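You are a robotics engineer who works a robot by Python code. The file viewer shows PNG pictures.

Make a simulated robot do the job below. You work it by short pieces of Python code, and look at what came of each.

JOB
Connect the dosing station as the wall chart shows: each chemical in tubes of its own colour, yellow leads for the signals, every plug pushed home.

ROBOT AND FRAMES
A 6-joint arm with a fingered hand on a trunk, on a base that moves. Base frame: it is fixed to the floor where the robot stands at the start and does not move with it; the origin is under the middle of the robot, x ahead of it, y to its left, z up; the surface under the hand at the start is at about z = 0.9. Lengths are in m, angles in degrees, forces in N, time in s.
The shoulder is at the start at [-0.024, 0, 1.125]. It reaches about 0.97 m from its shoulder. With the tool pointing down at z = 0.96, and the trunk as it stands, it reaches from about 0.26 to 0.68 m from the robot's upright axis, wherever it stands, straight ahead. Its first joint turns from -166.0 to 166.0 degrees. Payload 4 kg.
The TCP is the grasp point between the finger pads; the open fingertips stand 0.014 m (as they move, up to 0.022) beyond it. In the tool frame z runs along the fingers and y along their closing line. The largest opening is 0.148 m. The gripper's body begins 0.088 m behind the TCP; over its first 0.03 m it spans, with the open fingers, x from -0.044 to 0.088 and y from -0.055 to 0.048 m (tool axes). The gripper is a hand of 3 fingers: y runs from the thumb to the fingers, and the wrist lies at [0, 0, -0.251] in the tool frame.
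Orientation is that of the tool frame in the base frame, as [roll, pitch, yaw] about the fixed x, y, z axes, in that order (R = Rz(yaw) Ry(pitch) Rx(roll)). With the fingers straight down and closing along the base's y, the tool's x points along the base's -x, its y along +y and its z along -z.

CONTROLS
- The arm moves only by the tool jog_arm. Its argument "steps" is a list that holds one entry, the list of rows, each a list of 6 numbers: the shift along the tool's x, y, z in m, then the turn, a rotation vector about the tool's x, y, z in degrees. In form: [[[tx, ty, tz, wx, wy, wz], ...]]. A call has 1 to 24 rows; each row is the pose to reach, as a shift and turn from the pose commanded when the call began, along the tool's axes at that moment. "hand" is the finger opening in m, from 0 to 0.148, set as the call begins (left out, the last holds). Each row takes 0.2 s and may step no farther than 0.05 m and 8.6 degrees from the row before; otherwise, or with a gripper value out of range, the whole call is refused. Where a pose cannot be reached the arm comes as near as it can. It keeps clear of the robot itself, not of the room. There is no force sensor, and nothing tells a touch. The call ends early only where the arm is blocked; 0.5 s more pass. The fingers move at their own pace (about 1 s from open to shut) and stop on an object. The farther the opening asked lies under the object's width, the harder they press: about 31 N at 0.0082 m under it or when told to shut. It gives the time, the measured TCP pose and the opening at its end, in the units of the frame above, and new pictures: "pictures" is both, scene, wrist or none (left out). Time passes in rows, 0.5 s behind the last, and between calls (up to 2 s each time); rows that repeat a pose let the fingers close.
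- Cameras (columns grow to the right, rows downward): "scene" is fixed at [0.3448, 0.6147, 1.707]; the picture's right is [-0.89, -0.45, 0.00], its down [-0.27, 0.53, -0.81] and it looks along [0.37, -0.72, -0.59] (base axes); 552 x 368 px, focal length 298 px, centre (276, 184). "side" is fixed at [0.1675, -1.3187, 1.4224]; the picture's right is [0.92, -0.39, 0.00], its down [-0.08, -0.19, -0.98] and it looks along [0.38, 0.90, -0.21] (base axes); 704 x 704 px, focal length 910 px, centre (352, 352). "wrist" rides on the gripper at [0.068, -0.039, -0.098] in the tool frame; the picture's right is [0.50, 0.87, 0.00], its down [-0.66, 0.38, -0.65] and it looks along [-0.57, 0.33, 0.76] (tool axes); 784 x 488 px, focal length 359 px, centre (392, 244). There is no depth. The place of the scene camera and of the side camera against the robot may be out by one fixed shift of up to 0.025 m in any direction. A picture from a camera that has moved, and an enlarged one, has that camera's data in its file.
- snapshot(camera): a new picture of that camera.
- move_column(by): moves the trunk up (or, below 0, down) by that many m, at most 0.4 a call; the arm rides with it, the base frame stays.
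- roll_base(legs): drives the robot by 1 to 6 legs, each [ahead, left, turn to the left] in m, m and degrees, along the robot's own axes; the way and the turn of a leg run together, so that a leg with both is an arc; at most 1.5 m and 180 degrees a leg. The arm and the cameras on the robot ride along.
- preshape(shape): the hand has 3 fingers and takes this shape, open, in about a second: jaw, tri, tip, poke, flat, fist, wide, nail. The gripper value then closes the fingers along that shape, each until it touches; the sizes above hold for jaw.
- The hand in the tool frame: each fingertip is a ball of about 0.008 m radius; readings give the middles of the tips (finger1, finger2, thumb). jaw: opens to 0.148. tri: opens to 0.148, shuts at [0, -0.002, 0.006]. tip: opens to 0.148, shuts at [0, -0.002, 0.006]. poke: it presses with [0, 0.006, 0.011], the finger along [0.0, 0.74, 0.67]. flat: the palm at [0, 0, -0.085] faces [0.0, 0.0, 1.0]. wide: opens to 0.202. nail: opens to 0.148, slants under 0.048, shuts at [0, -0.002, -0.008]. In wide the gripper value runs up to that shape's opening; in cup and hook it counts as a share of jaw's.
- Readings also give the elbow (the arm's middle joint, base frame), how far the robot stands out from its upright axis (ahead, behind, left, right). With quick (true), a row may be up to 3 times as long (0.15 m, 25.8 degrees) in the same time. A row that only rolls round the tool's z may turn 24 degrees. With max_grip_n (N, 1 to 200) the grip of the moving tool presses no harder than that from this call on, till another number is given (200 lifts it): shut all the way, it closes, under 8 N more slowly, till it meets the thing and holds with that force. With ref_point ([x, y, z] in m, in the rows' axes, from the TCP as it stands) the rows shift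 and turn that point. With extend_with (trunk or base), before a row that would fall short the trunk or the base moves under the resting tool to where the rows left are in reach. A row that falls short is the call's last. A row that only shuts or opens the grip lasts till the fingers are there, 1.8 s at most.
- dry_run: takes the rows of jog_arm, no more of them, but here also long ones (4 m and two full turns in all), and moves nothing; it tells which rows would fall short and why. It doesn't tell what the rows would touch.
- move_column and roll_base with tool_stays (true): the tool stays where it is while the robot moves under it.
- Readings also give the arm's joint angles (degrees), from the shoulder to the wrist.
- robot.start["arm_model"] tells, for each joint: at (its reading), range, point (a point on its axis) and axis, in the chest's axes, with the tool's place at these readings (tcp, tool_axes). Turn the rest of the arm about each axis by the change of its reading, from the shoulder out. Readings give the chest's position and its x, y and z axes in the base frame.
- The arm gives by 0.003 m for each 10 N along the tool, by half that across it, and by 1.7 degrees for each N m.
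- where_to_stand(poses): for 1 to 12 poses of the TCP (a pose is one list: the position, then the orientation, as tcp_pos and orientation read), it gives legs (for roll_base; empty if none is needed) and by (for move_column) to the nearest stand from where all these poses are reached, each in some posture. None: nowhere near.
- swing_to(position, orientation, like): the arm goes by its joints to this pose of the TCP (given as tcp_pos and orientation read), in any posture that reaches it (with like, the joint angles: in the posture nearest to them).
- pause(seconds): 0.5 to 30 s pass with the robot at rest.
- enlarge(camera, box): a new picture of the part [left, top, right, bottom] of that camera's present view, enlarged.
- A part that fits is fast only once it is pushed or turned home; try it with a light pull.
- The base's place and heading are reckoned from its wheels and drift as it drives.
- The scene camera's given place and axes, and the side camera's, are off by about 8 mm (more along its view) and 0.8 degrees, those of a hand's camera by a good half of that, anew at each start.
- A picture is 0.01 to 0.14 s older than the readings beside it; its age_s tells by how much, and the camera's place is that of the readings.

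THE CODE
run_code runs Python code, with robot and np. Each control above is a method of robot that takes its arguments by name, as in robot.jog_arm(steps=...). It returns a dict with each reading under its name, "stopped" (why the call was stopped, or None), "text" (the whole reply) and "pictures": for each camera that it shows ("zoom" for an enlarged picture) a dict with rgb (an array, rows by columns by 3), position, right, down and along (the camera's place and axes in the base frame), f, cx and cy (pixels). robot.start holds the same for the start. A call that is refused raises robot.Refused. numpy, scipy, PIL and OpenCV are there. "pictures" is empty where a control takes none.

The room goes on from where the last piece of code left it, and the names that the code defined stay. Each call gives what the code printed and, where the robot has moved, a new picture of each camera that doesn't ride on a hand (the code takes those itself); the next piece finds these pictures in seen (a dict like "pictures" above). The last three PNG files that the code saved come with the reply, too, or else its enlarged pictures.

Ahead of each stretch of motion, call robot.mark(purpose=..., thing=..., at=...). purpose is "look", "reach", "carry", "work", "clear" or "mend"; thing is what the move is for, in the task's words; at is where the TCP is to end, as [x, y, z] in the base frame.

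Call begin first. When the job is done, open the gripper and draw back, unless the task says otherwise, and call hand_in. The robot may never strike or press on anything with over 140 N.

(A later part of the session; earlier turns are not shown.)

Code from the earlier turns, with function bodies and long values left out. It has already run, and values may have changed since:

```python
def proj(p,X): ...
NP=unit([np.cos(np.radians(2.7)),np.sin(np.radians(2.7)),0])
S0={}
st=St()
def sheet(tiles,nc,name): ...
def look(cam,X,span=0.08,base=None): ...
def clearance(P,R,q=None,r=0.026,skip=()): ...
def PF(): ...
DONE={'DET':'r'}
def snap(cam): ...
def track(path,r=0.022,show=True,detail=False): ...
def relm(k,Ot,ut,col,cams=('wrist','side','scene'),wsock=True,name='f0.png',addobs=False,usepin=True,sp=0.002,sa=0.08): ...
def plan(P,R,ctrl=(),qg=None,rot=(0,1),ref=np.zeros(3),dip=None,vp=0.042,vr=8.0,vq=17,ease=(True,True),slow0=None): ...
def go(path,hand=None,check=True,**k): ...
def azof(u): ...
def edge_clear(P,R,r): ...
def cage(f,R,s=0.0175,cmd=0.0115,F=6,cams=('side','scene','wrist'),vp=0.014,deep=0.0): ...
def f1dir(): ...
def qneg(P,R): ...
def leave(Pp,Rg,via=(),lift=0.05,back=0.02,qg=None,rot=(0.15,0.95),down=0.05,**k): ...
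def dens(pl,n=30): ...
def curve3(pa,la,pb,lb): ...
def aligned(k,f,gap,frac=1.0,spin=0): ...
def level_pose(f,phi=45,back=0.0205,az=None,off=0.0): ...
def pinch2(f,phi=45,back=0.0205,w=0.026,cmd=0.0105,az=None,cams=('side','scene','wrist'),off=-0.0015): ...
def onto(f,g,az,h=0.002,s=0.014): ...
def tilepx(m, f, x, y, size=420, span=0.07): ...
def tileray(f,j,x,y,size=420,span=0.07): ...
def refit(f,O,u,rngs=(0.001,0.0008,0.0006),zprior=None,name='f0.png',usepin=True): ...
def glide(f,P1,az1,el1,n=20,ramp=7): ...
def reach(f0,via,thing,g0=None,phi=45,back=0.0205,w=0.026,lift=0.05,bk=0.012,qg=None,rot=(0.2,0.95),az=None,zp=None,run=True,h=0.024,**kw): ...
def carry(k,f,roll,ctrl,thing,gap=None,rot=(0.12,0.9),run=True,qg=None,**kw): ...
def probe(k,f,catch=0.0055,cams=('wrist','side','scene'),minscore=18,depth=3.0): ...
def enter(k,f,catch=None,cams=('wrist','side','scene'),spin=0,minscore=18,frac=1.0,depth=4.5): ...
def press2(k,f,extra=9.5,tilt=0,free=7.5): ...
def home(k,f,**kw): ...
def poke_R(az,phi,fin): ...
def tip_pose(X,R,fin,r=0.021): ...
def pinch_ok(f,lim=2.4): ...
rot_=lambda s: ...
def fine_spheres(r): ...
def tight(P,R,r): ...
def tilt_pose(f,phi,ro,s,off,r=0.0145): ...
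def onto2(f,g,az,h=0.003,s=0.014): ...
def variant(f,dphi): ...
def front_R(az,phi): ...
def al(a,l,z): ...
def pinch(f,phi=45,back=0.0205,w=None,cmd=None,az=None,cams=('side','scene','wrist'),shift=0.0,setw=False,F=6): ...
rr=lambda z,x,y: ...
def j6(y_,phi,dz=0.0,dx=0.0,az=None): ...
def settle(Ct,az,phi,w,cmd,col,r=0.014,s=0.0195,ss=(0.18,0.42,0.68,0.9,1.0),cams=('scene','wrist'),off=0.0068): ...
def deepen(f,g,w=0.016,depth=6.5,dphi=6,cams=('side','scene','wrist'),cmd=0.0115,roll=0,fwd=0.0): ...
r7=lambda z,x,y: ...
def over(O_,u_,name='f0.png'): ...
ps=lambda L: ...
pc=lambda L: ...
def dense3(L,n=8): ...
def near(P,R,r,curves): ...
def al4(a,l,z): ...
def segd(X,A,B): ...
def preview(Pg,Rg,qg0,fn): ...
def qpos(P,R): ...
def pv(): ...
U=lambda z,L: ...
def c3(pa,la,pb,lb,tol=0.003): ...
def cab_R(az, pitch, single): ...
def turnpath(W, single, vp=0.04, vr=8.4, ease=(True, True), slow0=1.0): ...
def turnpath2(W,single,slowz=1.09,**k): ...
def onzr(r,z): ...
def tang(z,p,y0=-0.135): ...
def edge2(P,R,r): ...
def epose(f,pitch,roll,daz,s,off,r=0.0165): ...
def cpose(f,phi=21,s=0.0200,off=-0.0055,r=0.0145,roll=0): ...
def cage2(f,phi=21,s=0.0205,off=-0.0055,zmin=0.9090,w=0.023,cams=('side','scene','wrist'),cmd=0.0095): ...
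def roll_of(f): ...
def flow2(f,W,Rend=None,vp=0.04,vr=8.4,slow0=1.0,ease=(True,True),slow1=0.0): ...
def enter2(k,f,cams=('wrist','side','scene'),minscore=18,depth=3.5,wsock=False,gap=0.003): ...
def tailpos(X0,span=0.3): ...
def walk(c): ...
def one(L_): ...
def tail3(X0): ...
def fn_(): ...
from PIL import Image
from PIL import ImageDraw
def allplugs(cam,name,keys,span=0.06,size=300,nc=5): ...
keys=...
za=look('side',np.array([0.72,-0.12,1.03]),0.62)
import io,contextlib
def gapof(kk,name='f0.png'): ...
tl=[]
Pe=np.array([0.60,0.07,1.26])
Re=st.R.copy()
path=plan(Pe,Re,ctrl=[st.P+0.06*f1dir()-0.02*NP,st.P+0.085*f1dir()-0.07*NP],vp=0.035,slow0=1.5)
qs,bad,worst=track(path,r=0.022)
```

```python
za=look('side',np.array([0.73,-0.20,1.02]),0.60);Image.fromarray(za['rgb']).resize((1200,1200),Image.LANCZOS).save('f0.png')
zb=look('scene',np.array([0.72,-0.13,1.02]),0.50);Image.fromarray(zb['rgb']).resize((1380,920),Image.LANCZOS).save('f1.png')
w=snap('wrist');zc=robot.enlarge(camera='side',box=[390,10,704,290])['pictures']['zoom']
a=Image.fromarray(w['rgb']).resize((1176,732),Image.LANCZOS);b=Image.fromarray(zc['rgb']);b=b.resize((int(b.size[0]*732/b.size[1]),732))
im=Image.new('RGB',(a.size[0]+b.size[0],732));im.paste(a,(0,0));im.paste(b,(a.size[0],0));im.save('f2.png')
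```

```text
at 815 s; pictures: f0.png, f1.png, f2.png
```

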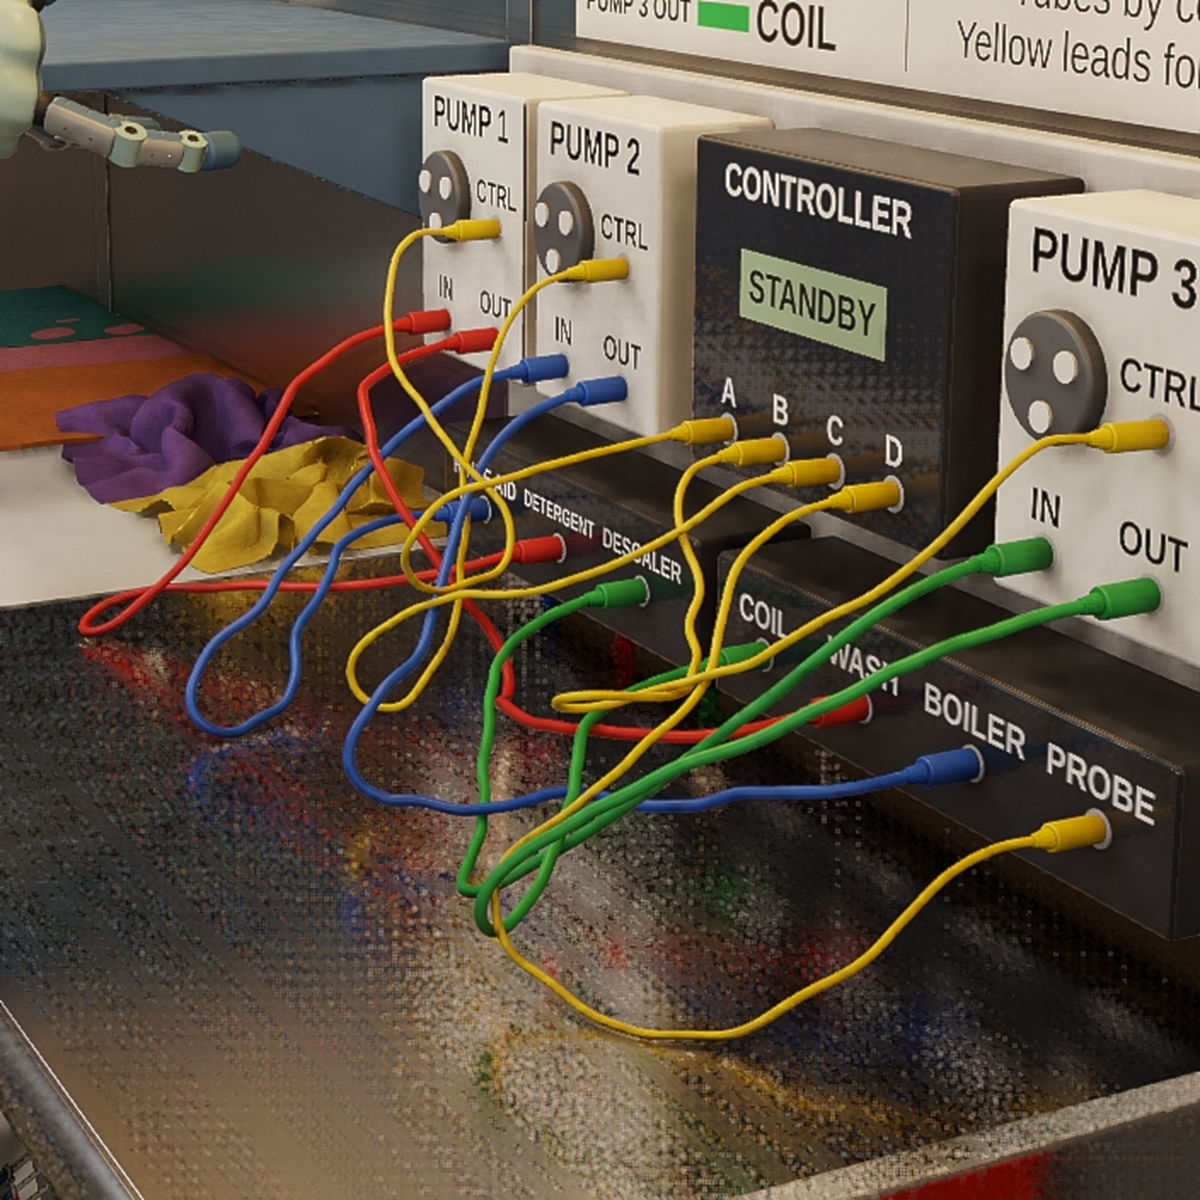

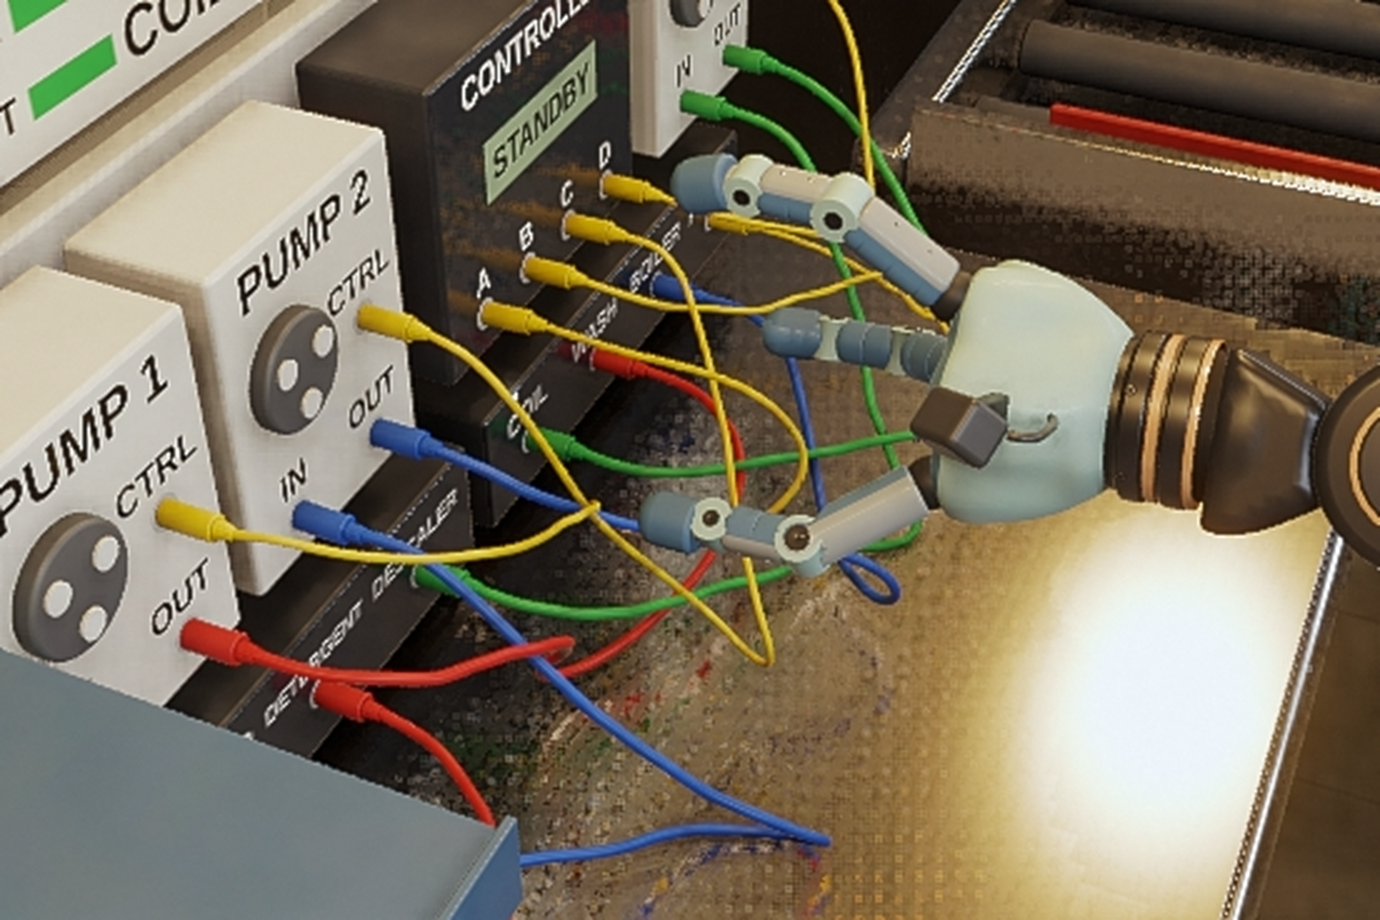

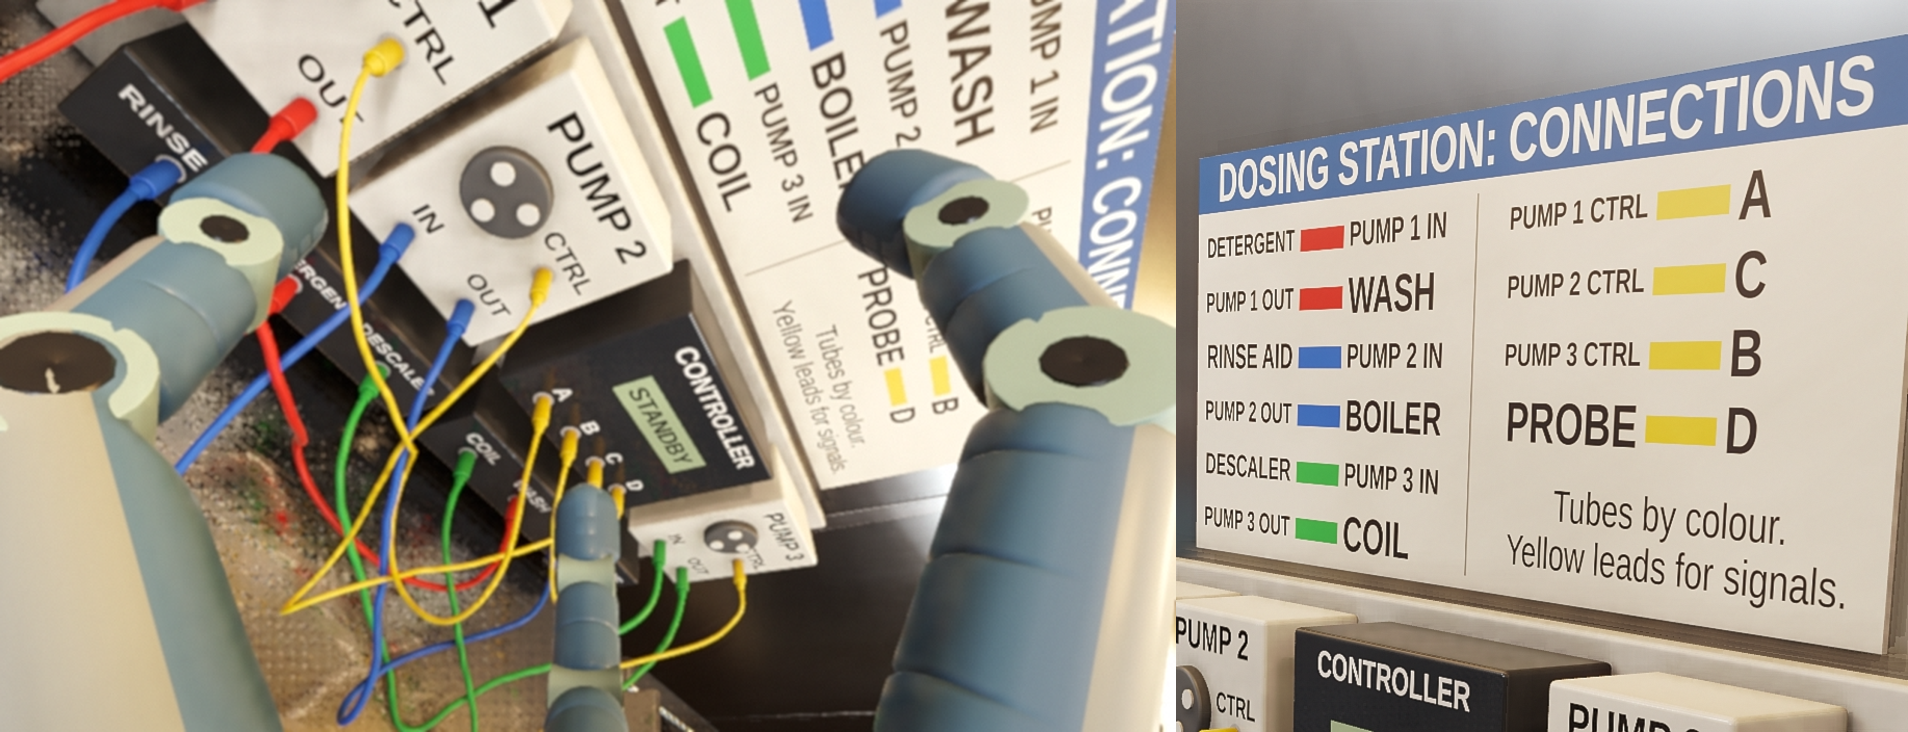

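Request:
hand_in()

```text
Handed in.
```

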